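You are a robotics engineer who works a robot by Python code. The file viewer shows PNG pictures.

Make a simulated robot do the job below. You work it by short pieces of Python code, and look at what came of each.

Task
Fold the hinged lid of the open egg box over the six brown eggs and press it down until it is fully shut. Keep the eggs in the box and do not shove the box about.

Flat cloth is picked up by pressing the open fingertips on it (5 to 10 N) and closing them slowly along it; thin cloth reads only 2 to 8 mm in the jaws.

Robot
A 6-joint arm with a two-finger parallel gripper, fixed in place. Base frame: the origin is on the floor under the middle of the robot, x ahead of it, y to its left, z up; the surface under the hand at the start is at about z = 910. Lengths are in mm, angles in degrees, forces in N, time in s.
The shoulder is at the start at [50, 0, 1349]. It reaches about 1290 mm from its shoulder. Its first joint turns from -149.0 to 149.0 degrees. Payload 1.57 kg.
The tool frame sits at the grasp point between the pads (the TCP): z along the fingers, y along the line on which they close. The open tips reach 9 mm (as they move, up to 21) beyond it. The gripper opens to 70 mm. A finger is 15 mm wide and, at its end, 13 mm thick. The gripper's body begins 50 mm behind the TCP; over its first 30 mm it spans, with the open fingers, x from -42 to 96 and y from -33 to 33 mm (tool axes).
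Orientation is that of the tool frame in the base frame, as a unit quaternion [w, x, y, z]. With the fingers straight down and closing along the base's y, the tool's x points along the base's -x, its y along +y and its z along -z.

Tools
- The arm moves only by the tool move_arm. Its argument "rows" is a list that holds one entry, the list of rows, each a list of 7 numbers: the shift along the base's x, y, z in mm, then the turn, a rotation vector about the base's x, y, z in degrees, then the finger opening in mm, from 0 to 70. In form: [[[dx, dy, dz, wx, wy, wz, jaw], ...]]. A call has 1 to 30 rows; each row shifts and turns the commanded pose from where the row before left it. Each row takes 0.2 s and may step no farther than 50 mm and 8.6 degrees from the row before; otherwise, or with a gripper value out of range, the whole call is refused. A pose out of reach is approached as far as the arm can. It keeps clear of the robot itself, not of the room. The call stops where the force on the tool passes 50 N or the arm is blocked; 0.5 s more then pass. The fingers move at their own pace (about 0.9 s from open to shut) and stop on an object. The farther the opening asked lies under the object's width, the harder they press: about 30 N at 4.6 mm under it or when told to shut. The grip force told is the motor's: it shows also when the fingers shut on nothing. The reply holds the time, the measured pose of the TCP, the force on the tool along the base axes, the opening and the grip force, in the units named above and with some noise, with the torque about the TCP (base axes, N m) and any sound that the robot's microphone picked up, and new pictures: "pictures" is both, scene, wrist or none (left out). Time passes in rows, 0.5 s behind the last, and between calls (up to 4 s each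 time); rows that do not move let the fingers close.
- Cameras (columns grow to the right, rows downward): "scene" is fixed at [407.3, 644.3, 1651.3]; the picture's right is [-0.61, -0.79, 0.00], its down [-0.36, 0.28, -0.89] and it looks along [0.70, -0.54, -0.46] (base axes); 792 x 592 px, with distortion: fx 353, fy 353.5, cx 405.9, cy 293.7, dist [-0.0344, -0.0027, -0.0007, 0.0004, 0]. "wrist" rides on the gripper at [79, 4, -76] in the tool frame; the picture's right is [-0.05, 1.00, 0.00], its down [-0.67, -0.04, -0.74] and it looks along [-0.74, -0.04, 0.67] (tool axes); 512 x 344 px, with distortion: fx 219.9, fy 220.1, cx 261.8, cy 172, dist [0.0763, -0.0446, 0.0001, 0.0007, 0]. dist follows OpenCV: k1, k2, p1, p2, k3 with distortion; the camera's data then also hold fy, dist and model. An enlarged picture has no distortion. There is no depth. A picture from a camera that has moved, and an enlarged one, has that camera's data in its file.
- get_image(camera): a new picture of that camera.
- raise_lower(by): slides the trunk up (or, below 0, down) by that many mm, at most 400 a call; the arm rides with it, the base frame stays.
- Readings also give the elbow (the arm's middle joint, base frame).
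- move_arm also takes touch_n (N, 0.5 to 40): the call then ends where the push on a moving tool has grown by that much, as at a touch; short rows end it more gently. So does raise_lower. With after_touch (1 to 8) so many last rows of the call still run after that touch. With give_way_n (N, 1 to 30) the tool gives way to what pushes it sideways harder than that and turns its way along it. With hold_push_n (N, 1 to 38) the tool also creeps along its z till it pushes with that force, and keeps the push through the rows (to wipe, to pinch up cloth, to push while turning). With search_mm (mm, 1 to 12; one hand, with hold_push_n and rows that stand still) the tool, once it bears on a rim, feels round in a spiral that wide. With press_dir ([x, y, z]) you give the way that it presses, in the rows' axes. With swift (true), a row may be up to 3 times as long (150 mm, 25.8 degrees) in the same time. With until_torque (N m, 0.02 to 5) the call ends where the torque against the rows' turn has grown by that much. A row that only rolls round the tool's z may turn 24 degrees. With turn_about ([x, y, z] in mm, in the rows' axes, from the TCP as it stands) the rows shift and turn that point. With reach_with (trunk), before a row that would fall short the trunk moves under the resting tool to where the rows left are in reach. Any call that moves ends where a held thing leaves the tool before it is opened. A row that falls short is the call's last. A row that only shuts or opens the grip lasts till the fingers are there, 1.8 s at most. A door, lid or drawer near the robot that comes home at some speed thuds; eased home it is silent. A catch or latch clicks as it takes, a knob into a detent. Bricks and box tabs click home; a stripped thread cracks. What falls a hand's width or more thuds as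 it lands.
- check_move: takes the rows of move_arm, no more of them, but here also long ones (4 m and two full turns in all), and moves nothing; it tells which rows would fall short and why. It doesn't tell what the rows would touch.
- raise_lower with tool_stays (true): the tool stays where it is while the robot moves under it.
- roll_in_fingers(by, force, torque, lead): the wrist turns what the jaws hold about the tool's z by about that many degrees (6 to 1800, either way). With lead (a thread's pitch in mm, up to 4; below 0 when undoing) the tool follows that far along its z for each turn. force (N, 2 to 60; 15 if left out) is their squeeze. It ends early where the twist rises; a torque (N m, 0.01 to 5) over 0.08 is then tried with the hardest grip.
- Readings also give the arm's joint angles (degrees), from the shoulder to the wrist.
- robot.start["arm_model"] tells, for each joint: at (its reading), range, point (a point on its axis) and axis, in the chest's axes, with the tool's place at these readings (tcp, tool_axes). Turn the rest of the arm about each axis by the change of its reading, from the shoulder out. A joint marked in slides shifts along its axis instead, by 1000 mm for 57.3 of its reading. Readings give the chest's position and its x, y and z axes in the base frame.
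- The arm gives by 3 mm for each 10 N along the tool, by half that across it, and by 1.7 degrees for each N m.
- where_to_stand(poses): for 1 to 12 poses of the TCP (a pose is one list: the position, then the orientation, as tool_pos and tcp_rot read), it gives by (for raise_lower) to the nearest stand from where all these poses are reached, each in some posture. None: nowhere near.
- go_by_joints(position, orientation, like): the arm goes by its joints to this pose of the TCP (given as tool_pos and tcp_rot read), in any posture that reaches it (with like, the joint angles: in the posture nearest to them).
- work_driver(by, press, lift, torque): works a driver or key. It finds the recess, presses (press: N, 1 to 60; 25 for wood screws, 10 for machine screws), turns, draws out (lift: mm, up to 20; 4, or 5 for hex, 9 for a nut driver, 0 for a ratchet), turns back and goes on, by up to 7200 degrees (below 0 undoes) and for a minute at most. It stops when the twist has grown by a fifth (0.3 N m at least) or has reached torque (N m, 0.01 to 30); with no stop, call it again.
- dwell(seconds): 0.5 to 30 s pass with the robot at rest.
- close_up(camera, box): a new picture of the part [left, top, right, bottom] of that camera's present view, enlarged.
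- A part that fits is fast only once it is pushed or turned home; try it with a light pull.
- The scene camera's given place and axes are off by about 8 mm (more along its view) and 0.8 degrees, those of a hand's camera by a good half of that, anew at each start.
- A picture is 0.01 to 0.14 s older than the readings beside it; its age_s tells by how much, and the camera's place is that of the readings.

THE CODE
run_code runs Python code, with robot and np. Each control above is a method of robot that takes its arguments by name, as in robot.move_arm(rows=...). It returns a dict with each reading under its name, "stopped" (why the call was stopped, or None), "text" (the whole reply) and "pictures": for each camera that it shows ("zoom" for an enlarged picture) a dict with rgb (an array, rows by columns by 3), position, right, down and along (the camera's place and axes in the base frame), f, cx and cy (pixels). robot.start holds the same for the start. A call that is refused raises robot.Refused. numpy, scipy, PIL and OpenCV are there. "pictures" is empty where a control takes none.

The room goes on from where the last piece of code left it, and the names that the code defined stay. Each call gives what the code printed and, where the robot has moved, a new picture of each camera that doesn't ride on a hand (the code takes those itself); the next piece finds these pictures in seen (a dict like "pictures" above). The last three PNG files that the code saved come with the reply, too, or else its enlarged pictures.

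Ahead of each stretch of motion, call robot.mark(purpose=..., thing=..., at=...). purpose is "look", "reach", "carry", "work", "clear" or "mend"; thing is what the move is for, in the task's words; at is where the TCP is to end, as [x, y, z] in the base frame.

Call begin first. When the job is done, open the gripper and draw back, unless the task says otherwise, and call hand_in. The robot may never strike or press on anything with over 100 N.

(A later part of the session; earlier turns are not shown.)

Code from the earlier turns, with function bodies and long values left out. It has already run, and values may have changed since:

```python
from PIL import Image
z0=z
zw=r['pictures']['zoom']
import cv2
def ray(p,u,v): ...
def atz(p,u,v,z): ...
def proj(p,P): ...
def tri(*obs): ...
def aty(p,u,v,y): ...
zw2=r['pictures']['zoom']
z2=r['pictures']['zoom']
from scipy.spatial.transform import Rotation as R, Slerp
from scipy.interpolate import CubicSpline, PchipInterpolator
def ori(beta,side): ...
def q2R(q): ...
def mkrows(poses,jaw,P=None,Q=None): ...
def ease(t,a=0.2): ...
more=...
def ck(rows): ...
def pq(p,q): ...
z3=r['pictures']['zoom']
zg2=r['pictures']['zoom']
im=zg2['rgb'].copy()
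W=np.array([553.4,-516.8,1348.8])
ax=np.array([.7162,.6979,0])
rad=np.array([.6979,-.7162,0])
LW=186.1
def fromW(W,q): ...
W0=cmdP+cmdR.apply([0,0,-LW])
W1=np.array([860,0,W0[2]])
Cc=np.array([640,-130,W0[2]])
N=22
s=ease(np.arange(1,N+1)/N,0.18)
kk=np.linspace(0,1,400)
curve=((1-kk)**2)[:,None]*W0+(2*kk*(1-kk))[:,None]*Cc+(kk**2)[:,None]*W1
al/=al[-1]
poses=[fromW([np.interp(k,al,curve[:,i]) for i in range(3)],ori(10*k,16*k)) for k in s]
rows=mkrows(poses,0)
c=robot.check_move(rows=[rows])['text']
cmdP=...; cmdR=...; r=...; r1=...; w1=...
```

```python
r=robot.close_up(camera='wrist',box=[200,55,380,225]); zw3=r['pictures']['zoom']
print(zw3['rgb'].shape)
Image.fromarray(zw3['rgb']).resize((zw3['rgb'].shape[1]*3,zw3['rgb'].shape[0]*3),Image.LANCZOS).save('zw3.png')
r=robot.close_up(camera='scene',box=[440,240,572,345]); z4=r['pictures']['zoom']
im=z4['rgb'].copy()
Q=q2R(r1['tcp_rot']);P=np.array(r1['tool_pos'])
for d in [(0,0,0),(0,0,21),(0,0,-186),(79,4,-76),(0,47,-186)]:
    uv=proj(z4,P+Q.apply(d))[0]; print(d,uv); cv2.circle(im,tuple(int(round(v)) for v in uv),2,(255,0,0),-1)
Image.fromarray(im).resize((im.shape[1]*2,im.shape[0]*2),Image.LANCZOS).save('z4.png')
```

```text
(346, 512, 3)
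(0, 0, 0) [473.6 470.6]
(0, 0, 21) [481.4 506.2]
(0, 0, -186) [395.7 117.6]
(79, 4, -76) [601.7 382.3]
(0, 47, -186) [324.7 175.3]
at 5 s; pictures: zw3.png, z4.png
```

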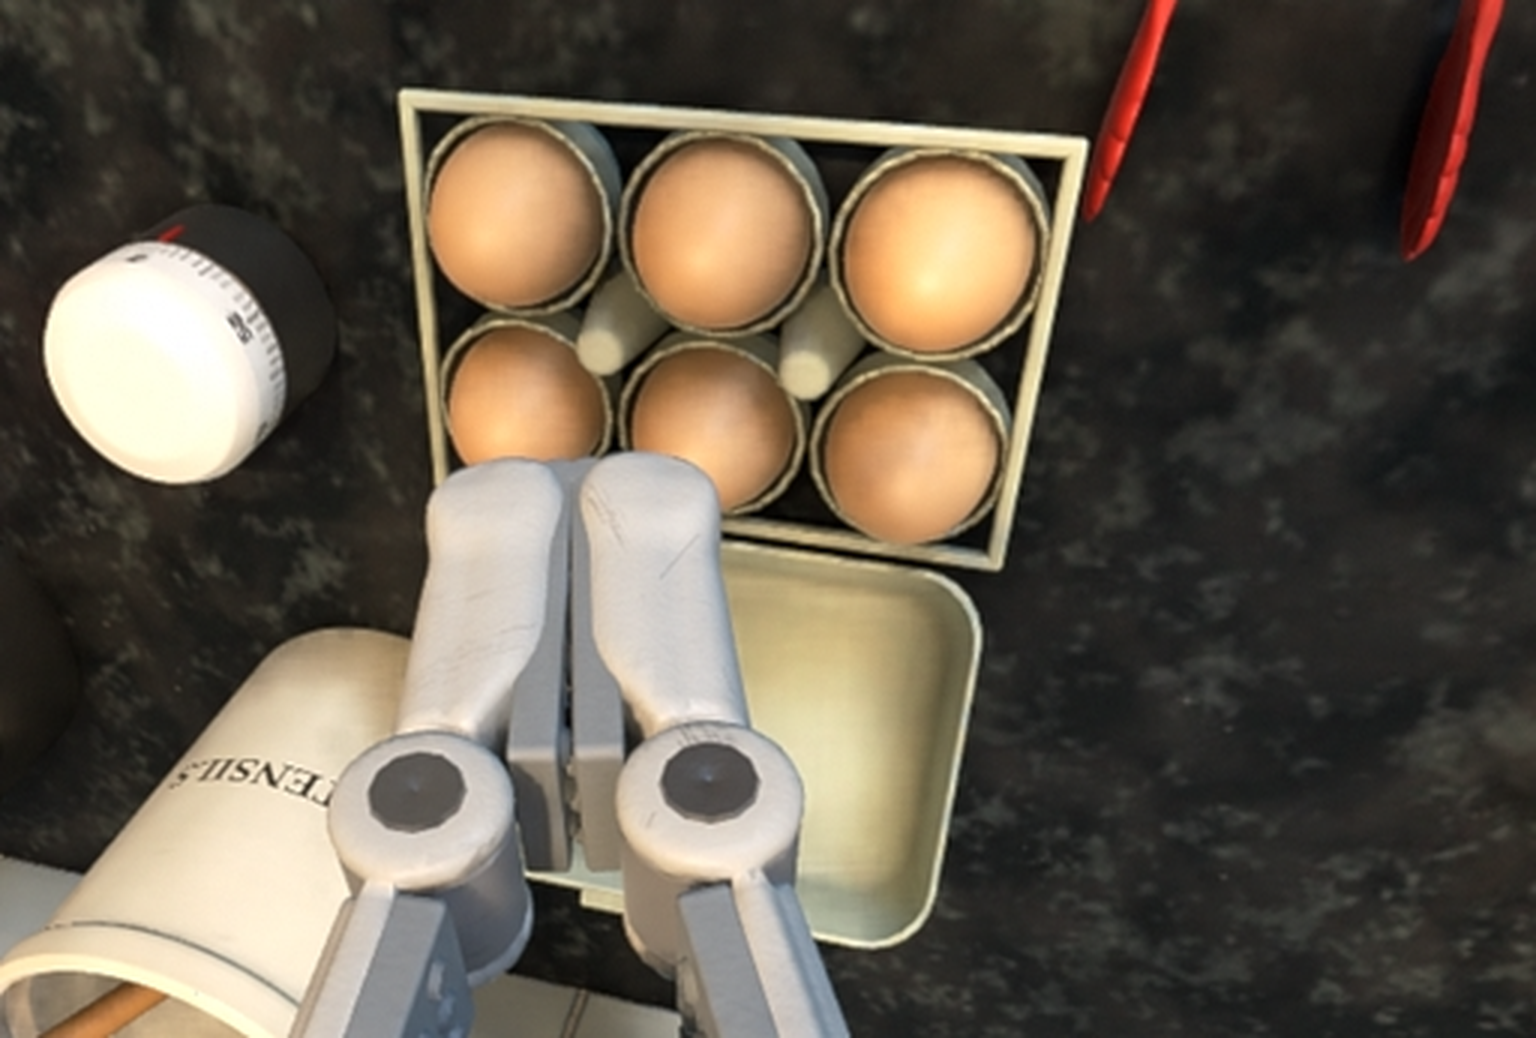

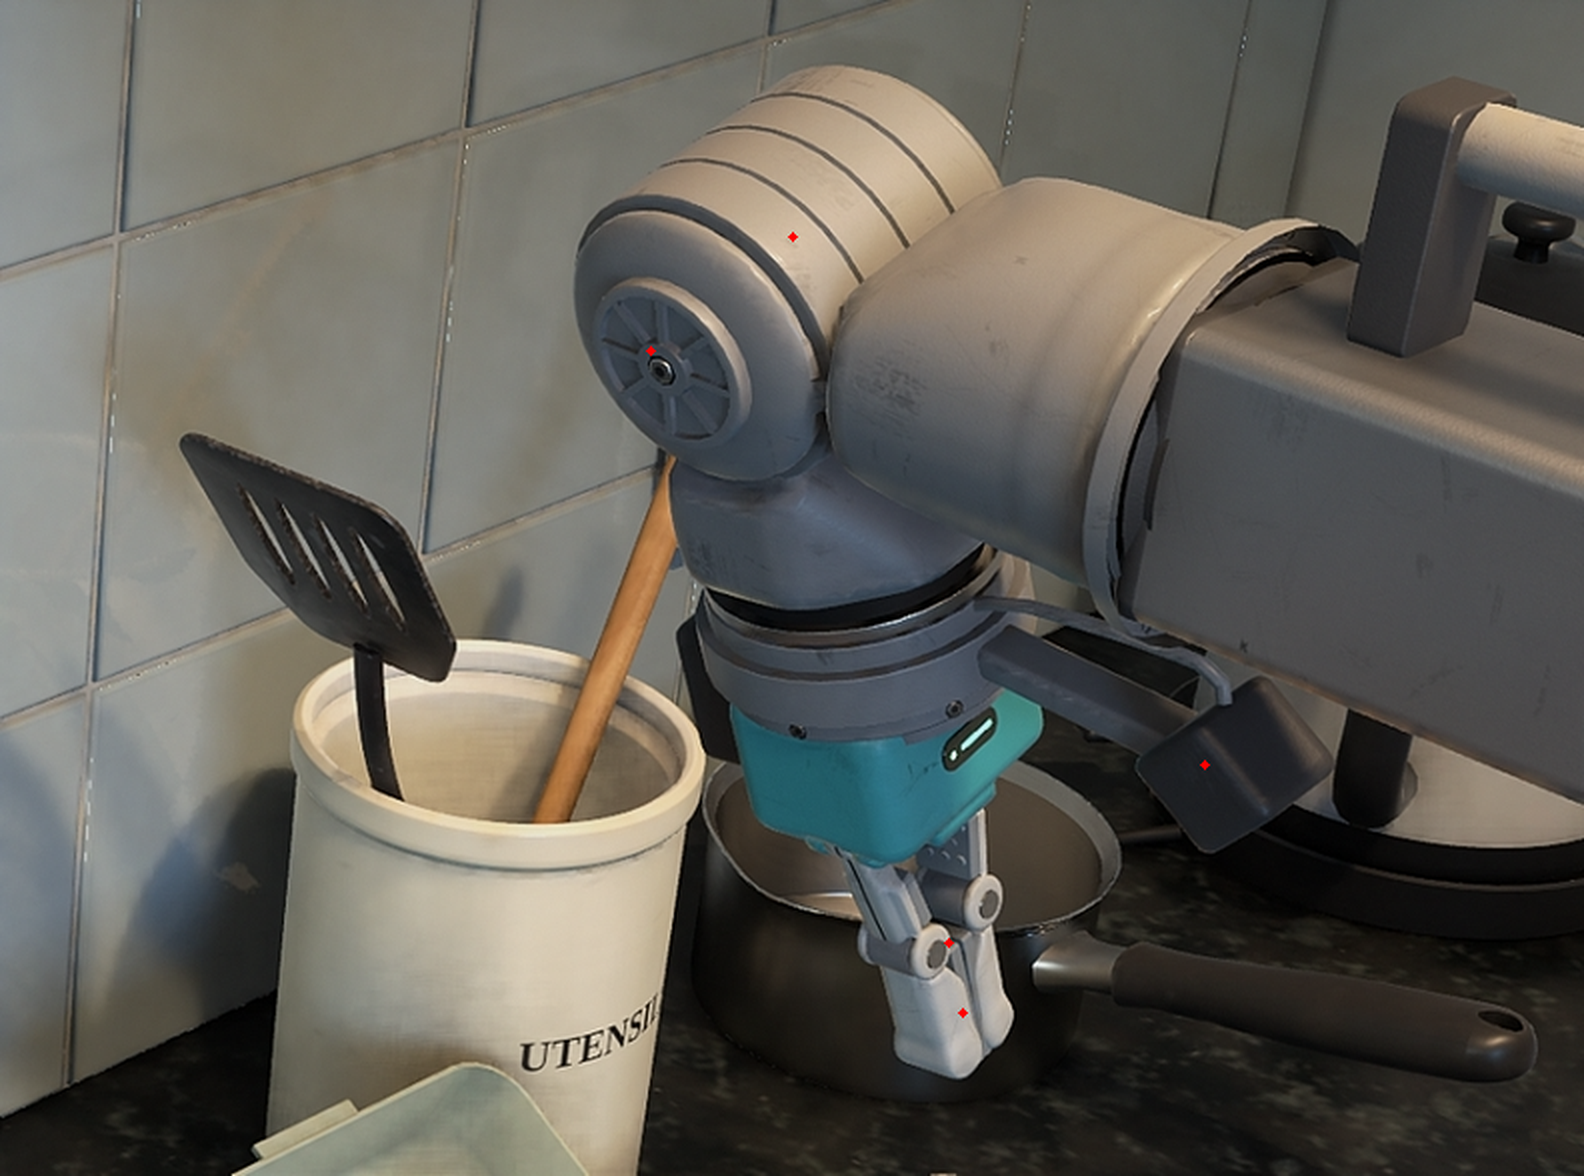

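```python
from scipy.optimize import least_squares
T0=(np.array(robot.start['tool_pos']),q2R(robot.start['tcp_rot'])); T1=(np.array(r1['tool_pos']),q2R(r1['tcp_rot']))
def u3(u,v): return ((u+.5)/3-.5,(v+.5)/3-.5)
def u2(u,v): return ((u+.5)/2-.5,(v+.5)/2-.5)
def u25(u,v): return ((u+.5)/2.5-.5,(v+.5)/2.5-.5)
def zb(u,v): a=u25(u,v); return (a[0]+130,a[1]+130)
def corr(p,T,x):
    p=dict(p)
    if T is None: dp=x[0:3]; dr=R.from_rotvec(x[3:6],degrees=True)
    else: dp=T[1].apply(x[6:9]); dr=R.from_rotvec(T[1].apply(x[9:12]),degrees=True)
    p['position']=p['position']+dp
    for k in ('right','down','along'): p[k]=dr.apply(p[k])
    return p
obs={
'fr':[(z0,None,zb(1195,648)),(zw,T0,u25(535,170)),(zw3,T1,u3(399,91))],
'fl':[(z0,None,zb(710,970)),(zw,T0,u25(1223,151)),(zw3,T1,u3(1089,141))],
'hr':[(z0,None,zb(795,400)),(zw,T0,u25(332,419))],
'hl':[(z0,None,zb(311,682)),(zw3,T1,u3(1002,569))],
'tabR':[(z0,None,zb(318,92)),(zw,T0,u25(472,751)),(zw3,T1,u3(581,904))],
'tabL':[(z0,None,zb(192,154)),(zw,T0,u25(613,749))],
'coneR':[(z0,None,zb(840,565)),(zw,T0,u25(668,343)),(zw3,T1,u3(601,352))],
'coneL':[(z0,None,zb(684,662)),(zw,T0,u25(875,337)),(zw3,T1,u3(804,375))],
'knL':[(z4,None,u2(936,957)),(zw3,T1,u3(709,780))],
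'knR':[(z4,None,u2(988,905)),(zw3,T1,u3(418,791))],
'tile':[(z2,None,(169,482)),(w1,T1,u3(781,652))],
'tile2':[(z3,None,(651,341)),(w1,T1,u3(968,696))],
'tile3':[(z3,None,(411,452)),(w1,T1,u3(1191,748)),(zw2,T0,u2(793,99))],
'spoon':[(z2,None,(518,92)),(w1,T1,u3(283,832))],
'sptip':[(z2,None,(231,141)),(zw2,T0,u2(845,662))],
'spneck':[(z2,None,(326,253)),(zw2,T0,u2(539,438))],
}
names=list(obs)
X0=np.array([tri(*[(p,*uv) for p,T,uv in obs[n]])[0] for n in names])
def pitchax(T):
    W=T[0]+T[1].apply([0,0,-LW]); a=W-np.array([50,0,W[2]]); a/=np.linalg.norm(a)
    p=np.cross(a,T[1].apply([0,0,1])); return W,p/np.linalg.norm(p)
hubs=[(zg2,T0,(241,133)),(z4,T1,u2(660,371))]
def res(x):
    out=list(x[0:3]/6)+list(x[3:6]/0.6)+list(x[6:9]/3)+list(x[9:12]/0.35)
    X=x[13:].reshape(-1,3)
    for n,P in zip(names,X):
        for p,T,uv in obs[n]:
            pc=corr(p,T,x); d=np.dot(P-pc['position'],pc['along'])
            out+=list((proj(pc,P)[0]-uv)*d/p['f']/(6 if n.startswith('sp') else 1.5 if n.startswith('tile') else 0.8))
    for p,T,uv in hubs:
        W,a=pitchax(T); pc=corr(p,None,x);P=W+a*x[12];d=np.dot(P-pc['position'],pc['along'])
        out+=list((proj(pc,P)[0]-uv)*d/p['f']/1.0)
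    a=T1[1].inv().apply(X[names.index('knL')]-T1[0]);b=T1[1].inv().apply(X[names.index('knR')]-T1[0])
    out+=[(a[1]+b[1])/0.7,(a[0]-b[0])/.5,(a[2]-b[2])/.5]
    return np.array(out)
sol=least_squares(res,np.r_[np.zeros(12),47,X0.ravel()],loss='soft_l1')
xc=sol.x; print(xc[:13],np.abs(sol.fun).max(),np.std(sol.fun))
PT=dict(zip(names,xc[13:].reshape(-1,3)))
for n in names: print(n,PT[n])
for n in ('knL','knR'): print(T1[1].inv().apply(PT[n]-T1[0]))
X,e=tri((corr(z4,None,xc),*u2(962,1078)),(corr(zw3,T1,xc),*u3(650,455))); print('tip',T1[1].inv().apply(X-T1[0]),e)
```

```text
[ 1.6 -1.1  2.1 -0.4 -0.   0.1  1.2  3.8  1.8  0.1  0.1  0.2 40.3] 1.517880937840747 0.3620684433899845
fr [ 846.2 -166.5  941.8]
fl [846.3 -11.2 942.3]
hr [ 951.6 -166.8  942.1]
hl [951.1 -10.9 942.5]
tabR [1048.1 -108.5  996.7]
tabL [1048.1  -68.4  996.7]
coneR [ 899.1 -113.8  955.6]
coneL [899.  -64.1 955.6]
knL [ 822.6  -36.1 1187.1]
knR [ 823.6  -55.1 1192.6]
tile [1190.1 -134.2  913.3]
tile2 [1194.    16.6  909.9]
tile3 [1193.5  169.7  910.7]
spoon [1107.4 -326.3 1162.4]
sptip [1088.9  -63.1 1198.9]
spneck [1085.  -140.6 1117.4]
[  8.5   9.9 -17.5]
[  8.5 -10.  -17.6]
tip [ 5.4  6.5 21.7] [0.0, 0.0]
at 5 s; pictures: none, as the robot has not moved
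```

```python
z0c=corr(z0,None,xc)
for uv in [zb(57,290),zb(150,432),zb(265,600)]: print('left rim',aty(z0c,*uv,-11))
for uv in [zb(545,80),zb(640,210),zb(738,338)]: print('right rim',aty(z0c,*uv,-166.6))
for uv in [zb(42,372),zb(120,492),zb(205,615)]: print('left top',aty(z0c,*uv,-15),aty(z0c,*uv,-18))
H=np.array([952.5,-89,943.0])
def lidpt(th,u,v,n):
    t=np.radians(th); U=np.array([-np.cos(t),0,np.sin(t)]); Nn=np.array([np.sin(t),0,np.cos(t)])
    return H+np.multiply.outer(u,U)+np.multiply.outer(v,[0,1,0])+np.multiply.outer(n+0*np.asarray(u),Nn)
def rrect(a,b,rr):
    pts=[]
    for k,(sx,sy) in enumerate([(1,1),(-1,1),(-1,-1),(1,-1)]):
        for an in np.linspace(0,90,7)+90*k: pts.append((sx*(a-rr)+rr*np.cos(np.radians(an)),sy*(b-rr)+rr*np.sin(np.radians(an))))
    return np.array(pts)
def overlay(p,T,th,sc=2,D=33,tp=4):
    pc=corr(p,T,xc); im=cv2.resize(p['rgb'],None,fx=sc,fy=sc,interpolation=cv2.INTER_CUBIC)
    for ins,n,col in [(0,1,(255,0,0)),(tp,D,(0,255,255))]:
        q=rrect(52.5-ins,77.8-ins,17-ins)
        uv=(proj(pc,lidpt(th,q[:,0]+54,q[:,1],n))+.5)*sc-.5
        cv2.polylines(im,[np.round(uv).astype(np.int32)],True,col,1)
    return im
Image.fromarray(overlay(z0,None,149)[250:1100,250:1260]).save('o1.png')
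Image.fromarray(overlay(zw,T0,149)).save('o2.png')
```

```text
left rim [1031.2  -11.   994.9]
left rim [1001.3  -11.   975.7]
left rim [965.6 -11.  954.4]
right rim [1030.5 -166.6  985.1]
right rim [ 999.6 -166.6  966.3]
right rim [ 968.6 -166.6  948.8]
left top [1037.6  -15.   967.5] [1040.5  -18.   964.4]
left top [1012.   -15.   951.1] [1014.8  -18.   947.9]
left top [984.9 -15.  935.5] [987.6 -18.  932.2]
at 5 s; pictures: o1.png, o2.png
```

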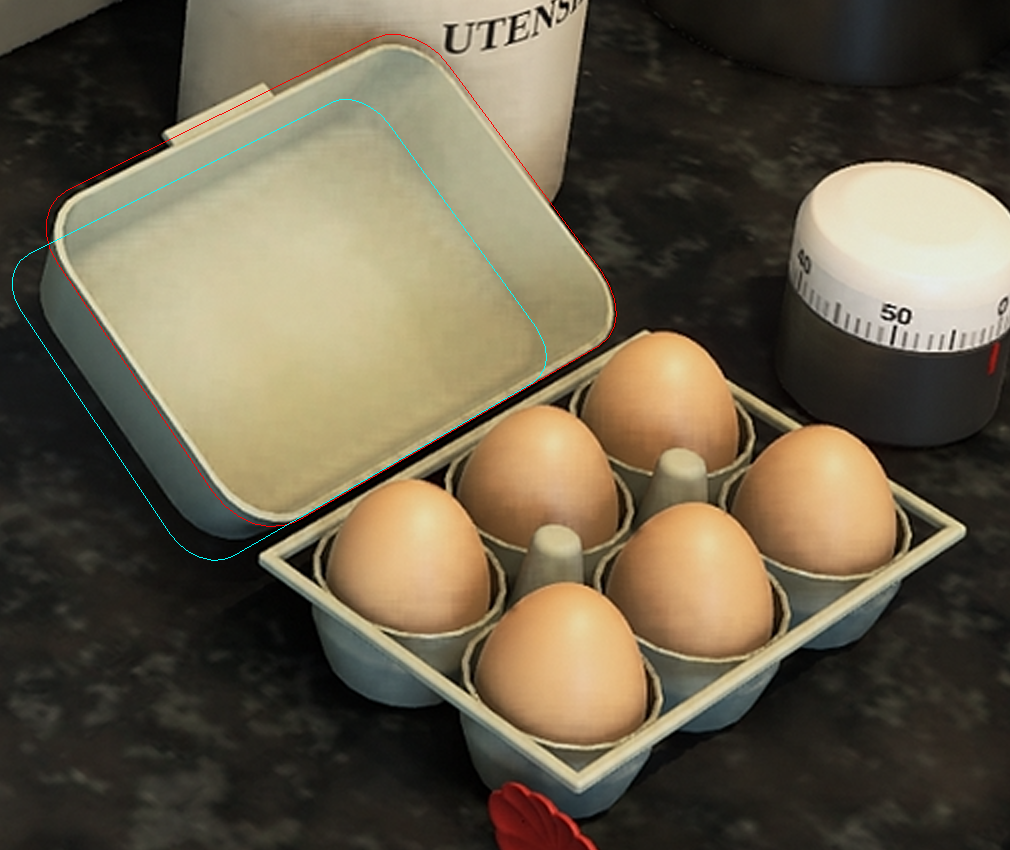

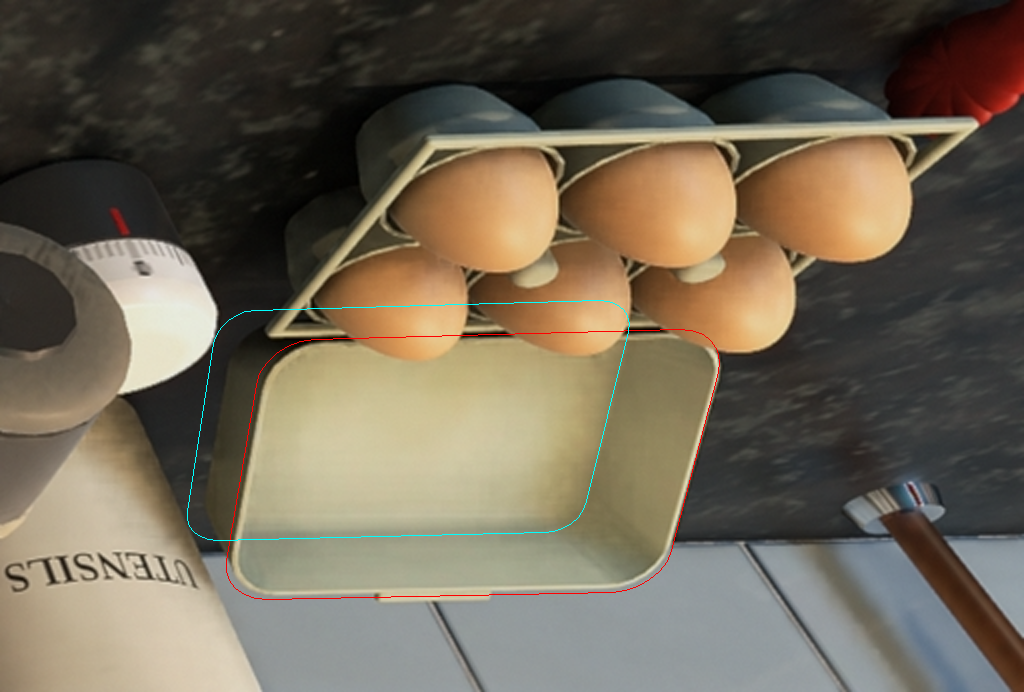

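```python
LT=22.0
qd=ori(20,28)
tipd=np.array([1061,0,948.])
Wd=tipd+qd.apply([0,0,-(LW+LT)]); print('wrist',Wd)
W2=np.array([Wd[0],Wd[1],W0[2]])
N=12; s=ease(np.arange(1,N+1)/N,0.25)
Cc=np.array([980,75,W0[2]])
poses=[fromW((1-k)**2*W1+2*k*(1-k)*Cc+k*k*W2,ori(10+10*k,16+12*k)) for k in s]
rows=mkrows(poses,0)
c=robot.check_move(rows=[rows])['text']; print(c)
# the sweep's attitudes, tested at the present height
test=[fromW([1020,130,W0[2]],ori(20,60)),fromW([900,60,W0[2]],ori(10,44))]
print(robot.check_move(rows=[mkrows(poses+test,0)])['text'])
if c.startswith('every'):
    robot.mark(purpose='reach',thing='lid of the egg box',at=[float(v) for v in fromW(Wd,qd)[0]])
    r=robot.move_arm(rows=[rows],pictures='both'); print(r['text'])
    cmdP,cmdR=poses[-1]; print(cmdP)
    w2=r['pictures']['wrist']; r2=r; T2=(np.array(r['tool_pos']),q2R(r['tcp_rot']))
    Image.fromarray(w2['rgb']).resize((1024,688),Image.LANCZOS).save('w2.png')
    if not r['stopped']:
        r=robot.raise_lower(by=float(Wd[2]-W0[2])); print(r['text']); r3=r
        cmdP=cmdP+[0,0,Wd[2]-W0[2]]; print(cmdP)
        z5=robot.close_up(camera='scene',box=[395,290,555,410])['pictures']['zoom']
        Image.fromarray(z5['rgb']).save('z5.png')
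        w3=robot.get_image(camera='wrist')['pictures']['wrist']
        Image.fromarray(w3['rgb']).resize((1024,688),Image.LANCZOS).save('w3.png')
```

```text
wrist [1123.8   97.7 1120.7]
would fall short: row 12 (row 12: the arm would meet the robot's body; short by 5.0 mm and 0.0 degrees; no clear posture reaches the last pose from here; with reach_with the robot looks for a place from which the rows are in reach)
would fall short: row 12, 13, 14 (row 12: the arm would meet the robot's body; short by 8.0 mm and 0.0 degrees; another posture of the arm reaches the last pose; with reach_with the robot looks for a place from which the rows are in reach)
at 5 s; pictures: scene
```

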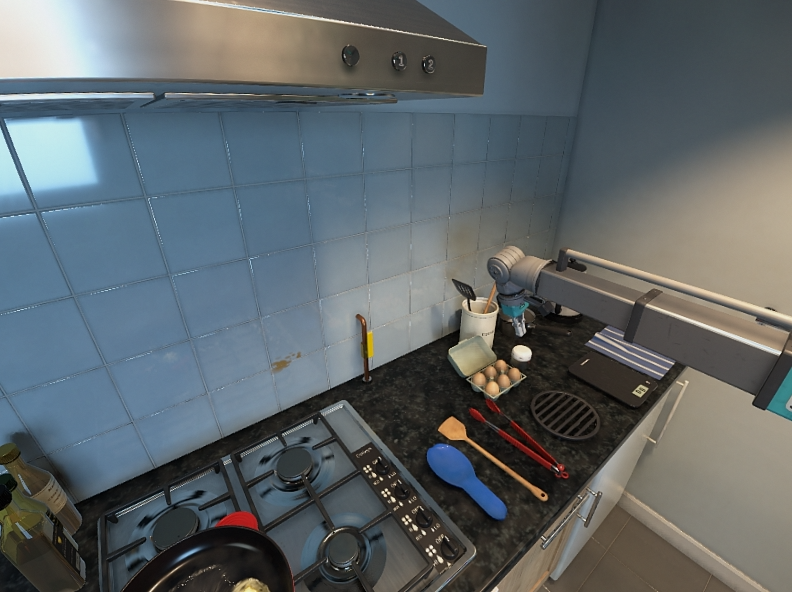

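```python
B0=17;S0=28
qd=ori(B0,S0); tipd=np.array([1061,0,945.])
Wd=tipd+qd.apply([0,0,-(LW+LT)]); ZW=Wd[2]; print(Wd)
def tippose(tip,beta,zw=None):
    zw=ZW if zw is None else zw
    side=np.degrees(np.arccos((zw-tip[2])/(LW+LT)/np.cos(np.radians(beta))))
    q=ori(beta,side); return np.array(tip,float)-q.apply([0,0,LT]),q
# key points: t, x, y, z, beta
K=np.array([
[0.0,1061,0,945,17],
[0.6,1061,-26,945,17],
[1.2,1055,-46,946,17],
[1.8,1049,-50,957,17],
[2.6,1040,-50,978,17],
[3.4,1025,-50,1001,17],
[4.2,1002,-50,1016,16],
[5.0,974,-52,1023,15],
[5.8,944,-56,1024,13],
[6.6,915,-63,1019,10],
[7.4,890,-75,1006,6],
[8.2,874,-86,994,2],
[8.6,871,-89,991,0]])
sp=CubicSpline(K[:,0],K[:,1:],bc_type='clamped')
ts=np.arange(1,44)*0.2
sweep=[tippose(v[:3],v[3]) for v in sp(ts)]
def boxpts(x0,x1,y0,y1,z0_,z1_,st):
    g=np.stack(np.meshgrid(*[np.linspace(a,b,int((b-a)/st)+2) for a,b in ((x0,x1),(y0,y1),(z0_,z1_))]),-1).reshape(-1,3);return g
fing=np.vstack([boxpts(-7.5,7.5,-13,13,-10,22,2.5),boxpts(-8.5,8.5,-17.5,17.5,-25,-10,3),boxpts(-7.5,7.5,-22,22,-50,-25,4)])
body=np.vstack([boxpts(-42,28,-33,33,-80,-50,5),boxpts(-42,42,-42,42,-150,-80,6),boxpts(62,98,-16,24,-100,-60,5)])
def sd(P,th):
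    t=np.radians(th);d=P-H
    u=-np.cos(t)*d[:,0]+np.sin(t)*d[:,2]-54;n=np.sin(t)*d[:,0]+np.cos(t)*d[:,2];v=d[:,1]
    ins=8*np.clip(n,0,30)/30
    qx=np.abs(u)-33;qy=np.abs(v)-58
    s=np.hypot(np.maximum(qx,0),np.maximum(qy,0))+np.minimum(np.maximum(qx,qy),0)-17+ins
    w=np.abs(n-15)-15
    return np.hypot(np.maximum(s,0),np.maximum(w,0))+np.minimum(np.maximum(s,w),0),u+54,v,n
th=149
for t,(p,q) in zip(ts,sweep):
    F=p+q.apply(fing)
    while sd(F,th)[0].min()<0 and th>-5: th-=0.25
    d,u,v,n=sd(F,th);i=d.argmin(); W=p+q.apply([0,0,-LW]);Bd=p+q.apply(body)
    print(f"{t:.1f} th {th:.0f} gap {d[i]:.1f} at u{u[i]:.0f} v{v[i]:.0f} n{n[i]:.0f} fin",fing[i],f"body {sd(Bd,th)[0].min():.0f} W",W[:2],f"spat {np.linalg.norm(W-PT['sptip']):.0f} tilt {np.degrees(np.arccos(-q.apply([0,0,1])[2])):.0f}")
W2=np.array([Wd[0],Wd[1],W0[2]])
N=12; s=ease(np.arange(1,N+1)/N,0.25)
poses=[fromW((1-k)**2*W1+2*k*(1-k)*Cc+k*k*W2,ori(10+(B0-10)*k,16+(S0-16)*k)) for k in s]
up=np.array([0,0,W0[2]-ZW])
print(robot.check_move(rows=[mkrows(poses[1::2]+[(p+up,q) for p,q in sweep[::2]],0)])['text'])
```

```text
[1114.7   97.7 1120.7]
0.2 th 149 gap 16.1 at u95 v74 n43 fin [  7.5 -13.   19.5] body 44 W [1114.9   93.4] spat 177 tilt 32
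0.4 th 149 gap 11.6 at u100 v68 n39 fin [  7.5 -13.   12.2] body 40 W [1115.1   83.4] spat 168 tilt 32
0.6 th 149 gap 9.2 at u102 v57 n37 fin [  7.5 -13.    9.7] body 34 W [1114.7   71.7] spat 158 tilt 32
0.8 th 149 gap 7.8 at u101 v51 n36 fin [  7.5 -10.6   7.2] body 29 W [1113.3   62. ] spat 150 tilt 32
1.0 th 149 gap 5.7 at u100 v53 n34 fin [ 7.5 -3.5  2.3] body 25 W [1111.1   55.7] spat 144 tilt 32
1.2 th 149 gap 3.1 at u98 v41 n33 fin [  7.5 -10.6   7.2] body 23 W [1108.4   53.6] spat 142 tilt 33
1.4 th 149 gap 0.3 at u96 v51 n30 fin [7.5 1.2 2.3] body 24 W [1105.5   56.1] spat 144 tilt 34
1.6 th 146 gap 0.2 at u96 v52 n30 fin [ 7.5  1.2 -0.2] body 23 W [1102.3   61.5] spat 148 tilt 36
1.8 th 143 gap 0.1 at u96 v56 n30 fin [ 7.5  3.5 -2.6] body 23 W [1099.1   68.3] spat 153 tilt 38
2.0 th 140 gap 0.0 at u96 v51 n30 fin [ 7.5 -1.2 -0.2] body 24 W [1095.6   75.2] spat 159 tilt 40
2.2 th 137 gap 0.2 at u96 v43 n30 fin [ 7.5 -8.3  4.8] body 25 W [1091.9   82. ] spat 165 tilt 42
2.4 th 134 gap 0.1 at u96 v37 n30 fin [  7.5 -13.    9.7] body 26 W [1087.9   88.6] spat 171 tilt 45
2.6 th 130 gap 0.2 at u96 v57 n30 fin [ 7.5  1.2 -2.6] body 28 W [1083.6   95. ] spat 177 tilt 47
2.8 th 127 gap 0.2 at u96 v58 n30 fin [ 7.5  1.2 -2.6] body 30 W [1078.9  101.1] spat 182 tilt 49
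3.0 th 124 gap 0.3 at u96 v36 n30 fin [  7.5 -13.   14.6] body 33 W [1073.7  106.8] spat 188 tilt 51
3.2 th 120 gap 0.3 at u96 v43 n30 fin [ 7.5 -8.3  9.7] body 35 W [1067.9  111.8] spat 193 tilt 53
3.4 th 116 gap 0.2 at u96 v35 n30 fin [  7.5 -13.   17.1] body 37 W [1061.6  116.2] spat 198 tilt 55
3.6 th 112 gap 0.4 at u96 v48 n30 fin [ 7.5 -5.9  7.2] body 38 W [1054.7  119.9] spat 202 tilt 56
3.8 th 108 gap 0.4 at u96 v36 n30 fin [  7.5 -13.   17.1] body 39 W [1047.4  123. ] spat 206 tilt 58
4.0 th 103 gap 0.2 at u71 v46 n30 fin [ 7.5 13.  22. ] body 40 W [1039.8  125.4] spat 210 tilt 59
4.2 th 98 gap 0.2 at u69 v46 n30 fin [ 7.5 13.  22. ] body 41 W [1032.   127.3] spat 214 tilt 60
4.4 th 92 gap 0.2 at u68 v45 n30 fin [ 7.5 13.  22. ] body 42 W [1024.2  128.6] spat 217 tilt 61
4.6 th 86 gap 0.1 at u67 v45 n30 fin [ 7.5 13.  22. ] body 42 W [1016.3  129.4] spat 220 tilt 61
4.8 th 80 gap 0.2 at u66 v44 n30 fin [ 7.5 13.  22. ] body 42 W [1008.3  129.8] spat 223 tilt 62
5.0 th 74 gap 0.2 at u65 v43 n30 fin [ 7.5 13.  22. ] body 41 W [1000.2  129.9] spat 226 tilt 62
5.2 th 68 gap 0.2 at u65 v42 n30 fin [ 7.5 13.  22. ] body 41 W [991.8 129.6] spat 229 tilt 62
5.4 th 62 gap 0.1 at u65 v41 n30 fin [ 7.5 13.  22. ] body 41 W [983.4 129. ] spat 233 tilt 62
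5.6 th 57 gap 0.3 at u66 v40 n30 fin [ 7.5 13.  22. ] body 41 W [974.9 128.1] spat 236 tilt 62
5.8 th 52 gap 0.2 at u67 v39 n30 fin [ 7.5 13.  22. ] body 41 W [966.3 126.9] spat 239 tilt 62
6.0 th 46 gap 0.2 at u69 v38 n30 fin [ 7.5 13.  22. ] body 41 W [957.9 125.4] spat 243 tilt 62
6.2 th 42 gap 0.2 at u71 v36 n30 fin [ 7.5 13.  22. ] body 41 W [949.5 123.5] spat 246 tilt 62
6.4 th 37 gap 0.2 at u73 v35 n30 fin [ 7.5 13.  22. ] body 41 W [941.2 120.9] spat 249 tilt 61
6.6 th 33 gap 0.3 at u75 v32 n30 fin [ 7.5 13.  22. ] body 40 W [932.9 117.7] spat 251 tilt 61
6.8 th 28 gap 0.2 at u77 v30 n30 fin [ 7.5 13.  22. ] body 38 W [924.8 113.5] spat 253 tilt 60
7.0 th 24 gap 0.2 at u79 v27 n30 fin [ 7.5 13.  22. ] body 37 W [916.8 108.7] spat 255 tilt 59
7.2 th 20 gap 0.3 at u81 v24 n30 fin [ 7.5 13.  22. ] body 35 W [909.2 103.5] spat 257 tilt 58
7.4 th 17 gap 0.3 at u83 v21 n30 fin [ 7.5 13.  22. ] body 34 W [902.1  98.2] spat 259 tilt 57
7.6 th 14 gap 0.2 at u86 v18 n30 fin [ 7.5 13.  22. ] body 33 W [895.6  93. ] spat 261 tilt 55
7.8 th 11 gap 0.4 at u87 v16 n30 fin [ 7.5 13.  22. ] body 32 W [889.6  88. ] spat 262 tilt 54
8.0 th 9 gap 0.4 at u89 v13 n30 fin [ 7.5 13.  22. ] body 32 W [883.9  83.3] spat 264 tilt 53
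8.2 th 7 gap 0.1 at u91 v11 n30 fin [ 7.5 13.  22. ] body 31 W [878.4  79. ] spat 266 tilt 52
8.4 th 6 gap 0.1 at u92 v9 n30 fin [ 7.5 13.  22. ] body 31 W [873.3  75.3] spat 268 tilt 52
8.6 th 5 gap 0.3 at u92 v8 n30 fin [ 7.5 13.  22. ] body 31 W [871.   73.7] spat 269 tilt 51
every row is in reach
at 5 s; pictures: scene
```

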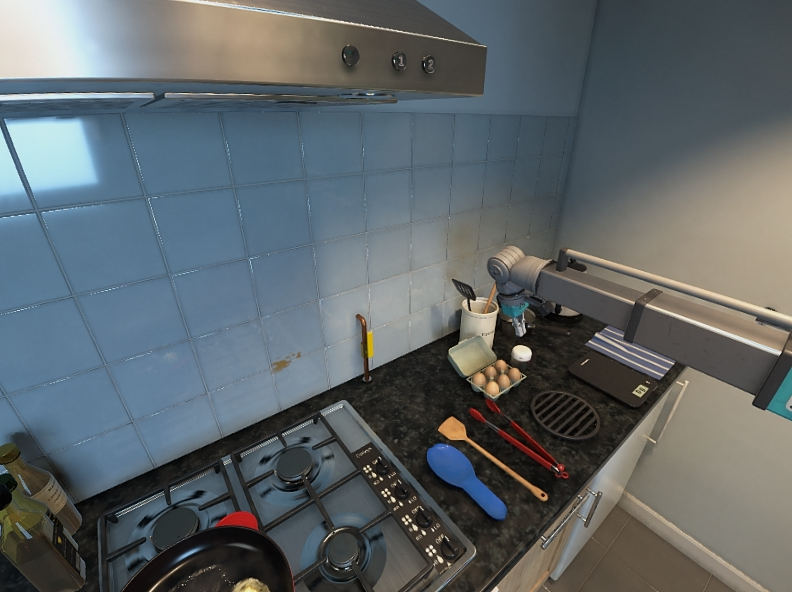

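```python
tipd=np.array([1061,0,943.]); Wd=tipd+qd.apply([0,0,-(LW+LT)]); ZW=Wd[2]
rows=mkrows(poses,0)
c=robot.check_move(rows=[rows])['text']; print(c)
def look(tag,box=[395,290,555,410]):
    z=robot.close_up(camera='scene',box=box)['pictures']['zoom']
    Image.fromarray(z['rgb']).resize((z['rgb'].shape[1]*3//2,z['rgb'].shape[0]*3//2),Image.LANCZOS).save(f'z{tag}.png')
    w=robot.get_image(camera='wrist')['pictures']['wrist']
    Image.fromarray(w['rgb']).resize((1024,688),Image.LANCZOS).save(f'w{tag}.png')
    return z,w
def TT(r): return (np.array(r['tool_pos']),q2R(r['tcp_rot']))
if c.startswith('every'):
    robot.mark(purpose='reach',thing='lid of the egg box',at=[float(v) for v in fromW(Wd,qd)[0]])
    r=robot.move_arm(rows=[rows],pictures='wrist'); print(r['text'])
    cmdP,cmdR=poses[-1]; print(cmdP)
    w2=r['pictures']['wrist']; T2=TT(r)
    if not r['stopped'] and np.linalg.norm(T2[0]-cmdP)<6:
        r=robot.raise_lower(by=float(Wd[2]-W0[2])); print(r['text']); r3=r; T3=TT(r)
        cmdP=cmdP+[0,0,Wd[2]-W0[2]]; print(cmdP)
        z5,w3=look('5')
```

```text
every row is in reach
clock: 7.5
tool_pos: [1067.1, 10.2, 1191.5]
tcp_rot: [-0.144, -0.035, 0.96, -0.239]
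wrist_force: [0.3, 0.4, -0.7]
moment: [0.0, -0.01, 0.02]
width: 0.0
grasp_force: 22.5
joint angles: [-5.2, 0.0, 16.9, 16.9, -27.6, -107.6, -3.2]
elbow: [1014.5, 86.9, 1350.9]
joints allow a turn about the tool's z of: [170.0, -160.0]
trunk travel left (down, up): [-844.0, 126.0]
chest position: [0.3, -0.4, 1348.8]
chest axes: [[1.0, 0.0, -0.0003], [0.0, 1.0, 0.0], [0.0003, 0.0, 1.0]]
[1066.7   10.3 1191.3]
clock: 10.6
tool_pos: [1065.4, 9.3, 962.5]
tcp_rot: [-0.144, -0.035, 0.96, -0.239]
wrist_force: [0.1, 0.7, 0.7]
moment: [0.0, -0.02, 0.02]
width: 0.0
grasp_force: 22.3
joint angles: [-5.2, 0.0, 16.9, 16.9, -27.6, -107.5, -3.2]
elbow: [1016.9, 85.9, 1123.2]
trunk travel left (down, up): [-614.0, 356.0]
chest position: [0.5, -0.1, 1119.0]
chest axes: [[1.0, 0.0, -0.0002], [0.0, 1.0, 0.0], [0.0002, 0.0, 1.0]]
[1066.7   10.3  961.6]
at 11 s; pictures: scene, z5.png, w5.png
```

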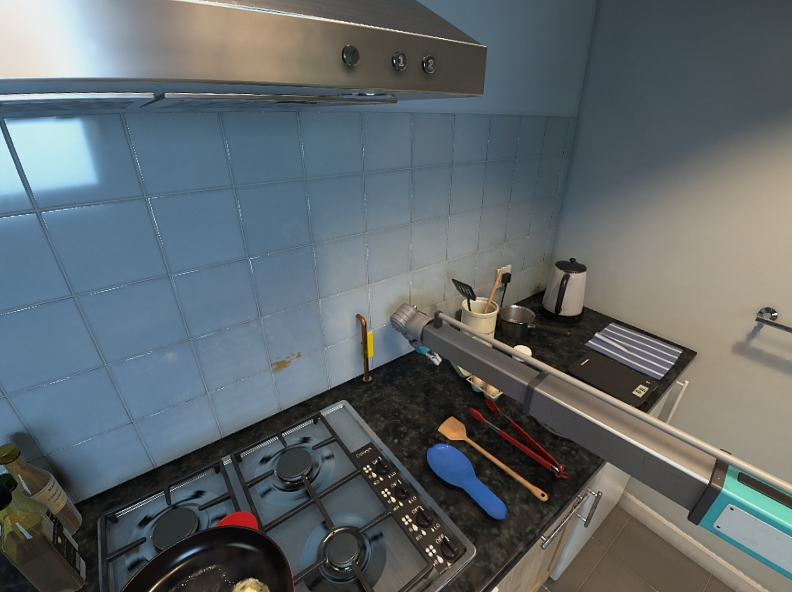

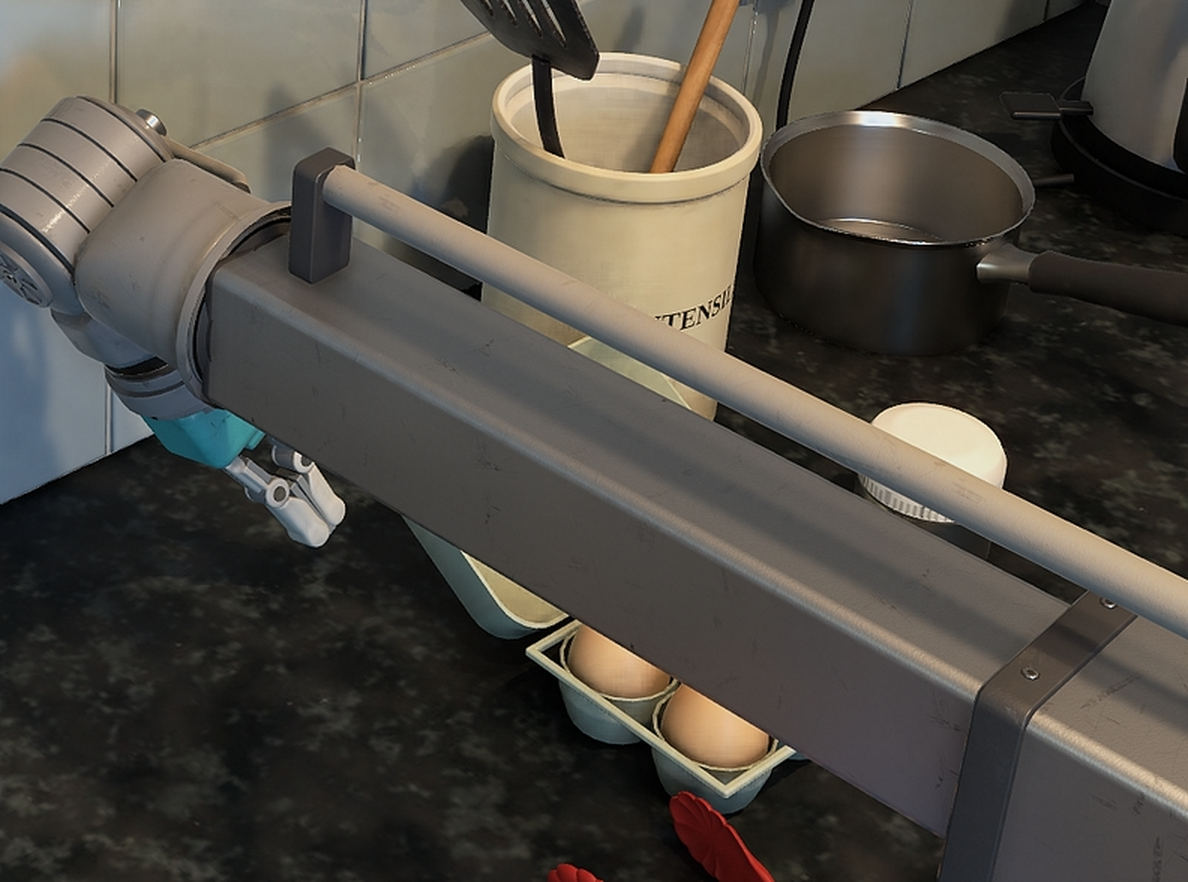

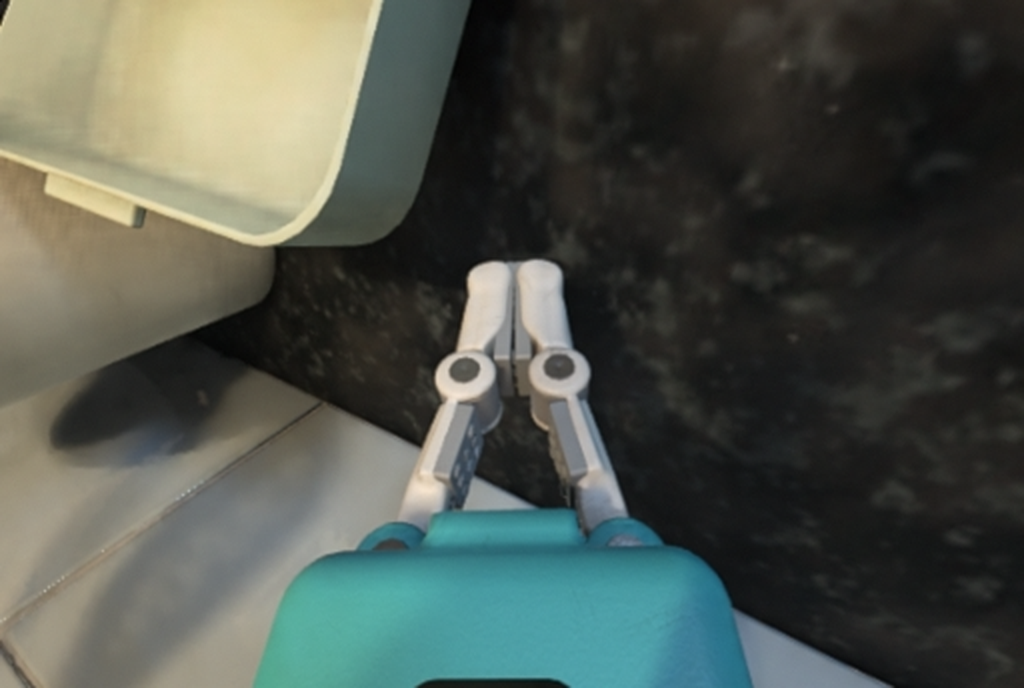

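```python
def overlay(p,T,th,sc=2,D=30,tp=8,off=(0,0,0)):
    pc=corr(p,T,xc); im=cv2.resize(p['rgb'],None,fx=sc,fy=sc,interpolation=cv2.INTER_CUBIC)
    def dr(P,col):
        c=P-pc['position']; ok=(c@pc['along'])/np.linalg.norm(c,axis=1)>0.55
        if ok.sum()<2: return
        uv=(proj(pc,P[ok])+.5)*sc-.5
        cv2.polylines(im,[np.round(uv).astype(np.int32)],bool(ok.all()),col,1)
    for ins,n,col in [(0,1,(255,0,0)),(tp,D,(0,255,255))]:
        q=rrect(50-ins,75-ins,17-ins)
        dr(lidpt(th,q[:,0]+54,q[:,1],n)+off,col)
    dr(np.array([PT[k] for k in ('fr','fl','hl','hr')]),(255,0,255))
    return im
im=overlay(w3,T3,149)
for k in ('tabL','tabR'): cv2.circle(im,tuple(int(v) for v in proj(corr(w3,T3,xc),PT[k])[0]*2),3,(255,0,0),-1)
Image.fromarray(im).save('o3.png')
```

```text
at 11 s; pictures: o3.png
```

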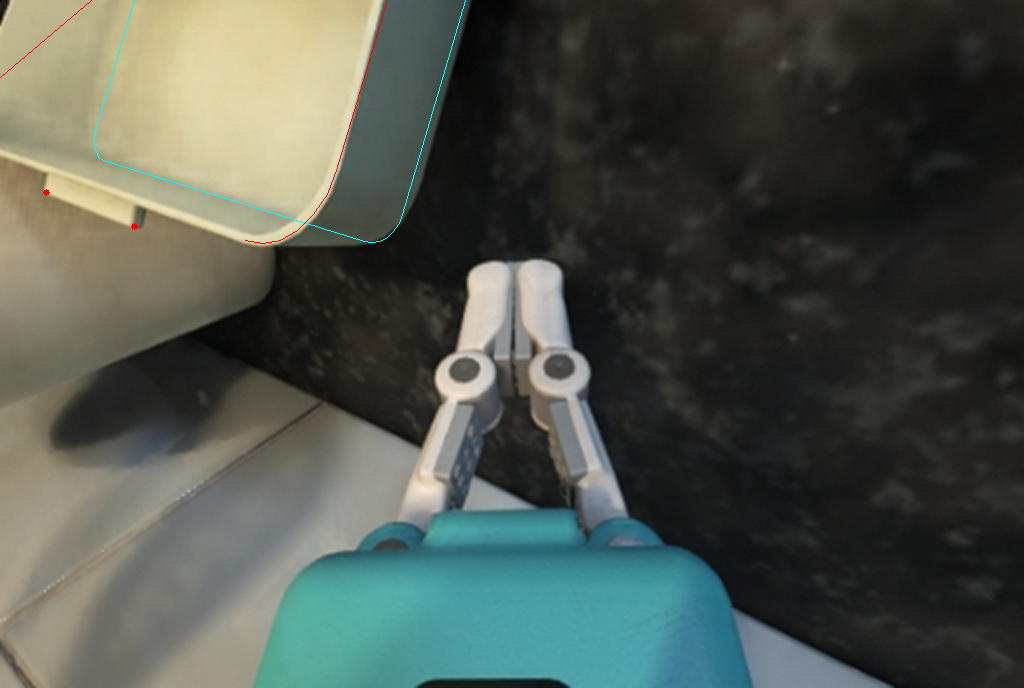

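```python
K=np.array([
[0.0,1061,0,943,17],
[0.6,1061,-27,943,17],
[1.2,1056,-48,944,17],
[1.8,1050,-52,957,17],
[2.6,1041.5,-52,979,17],
[3.4,1026,-52,1002,17],
[4.2,1003,-52,1017,16],
[5.0,975,-53,1025,15],
[5.8,945,-57,1025,13],
[6.6,916,-65,1019,10],
[7.4,892,-78,1006,6],
[8.2,876,-92,995,2],
[8.6,873,-96,992,0]])
sp=CubicSpline(K[:,0],K[:,1:],bc_type='clamped')
sweep=[tippose(v[:3],v[3]) for v in sp(ts)]
part=sweep[:19]
rows=mkrows(part,0)
c=robot.check_move(rows=[rows])['text']; print(c)
if c.startswith('every'):
    robot.mark(purpose='work',thing='lid of the egg box',at=[float(v) for v in part[-1][0]])
    r=robot.move_arm(rows=[rows]); print(r['text']); T4=TT(r)
    cmdP,cmdR=part[-1]; print(cmdP)
    z6,w4=look('6')
    Image.fromarray(overlay(w4,T4,108)).save('w6.png')
    Image.fromarray(overlay(z6,None,108)).save('z6.png')
```

```text
every row is in reach
clock: 14.9
tool_pos: [1019.7, -34.1, 1022.3]
tcp_rot: [-0.127, -0.071, 0.87, -0.47]
wrist_force: [0.8, 0.4, 0.5]
moment: [0.01, 0.01, 0.01]
width: 0.0
grasp_force: 22.4
joint angles: [-7.0, 0.0, 15.0, 15.0, -57.2, -104.8, -10.4]
elbow: [947.6, 107.6, 1121.9]
joints allow a turn about the tool's z of: [180.0, -160.0]
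trunk travel left (down, up): [-614.0, 356.0]
chest position: [0.6, -0.2, 1119.5]
chest axes: [[1.0, 0.0, -0.0003], [0.0, 1.0, 0.0], [0.0003, 0.0, 1.0]]
[1018.7  -33.5 1022. ]
at 15 s; pictures: scene, w6.png, z6.png
```

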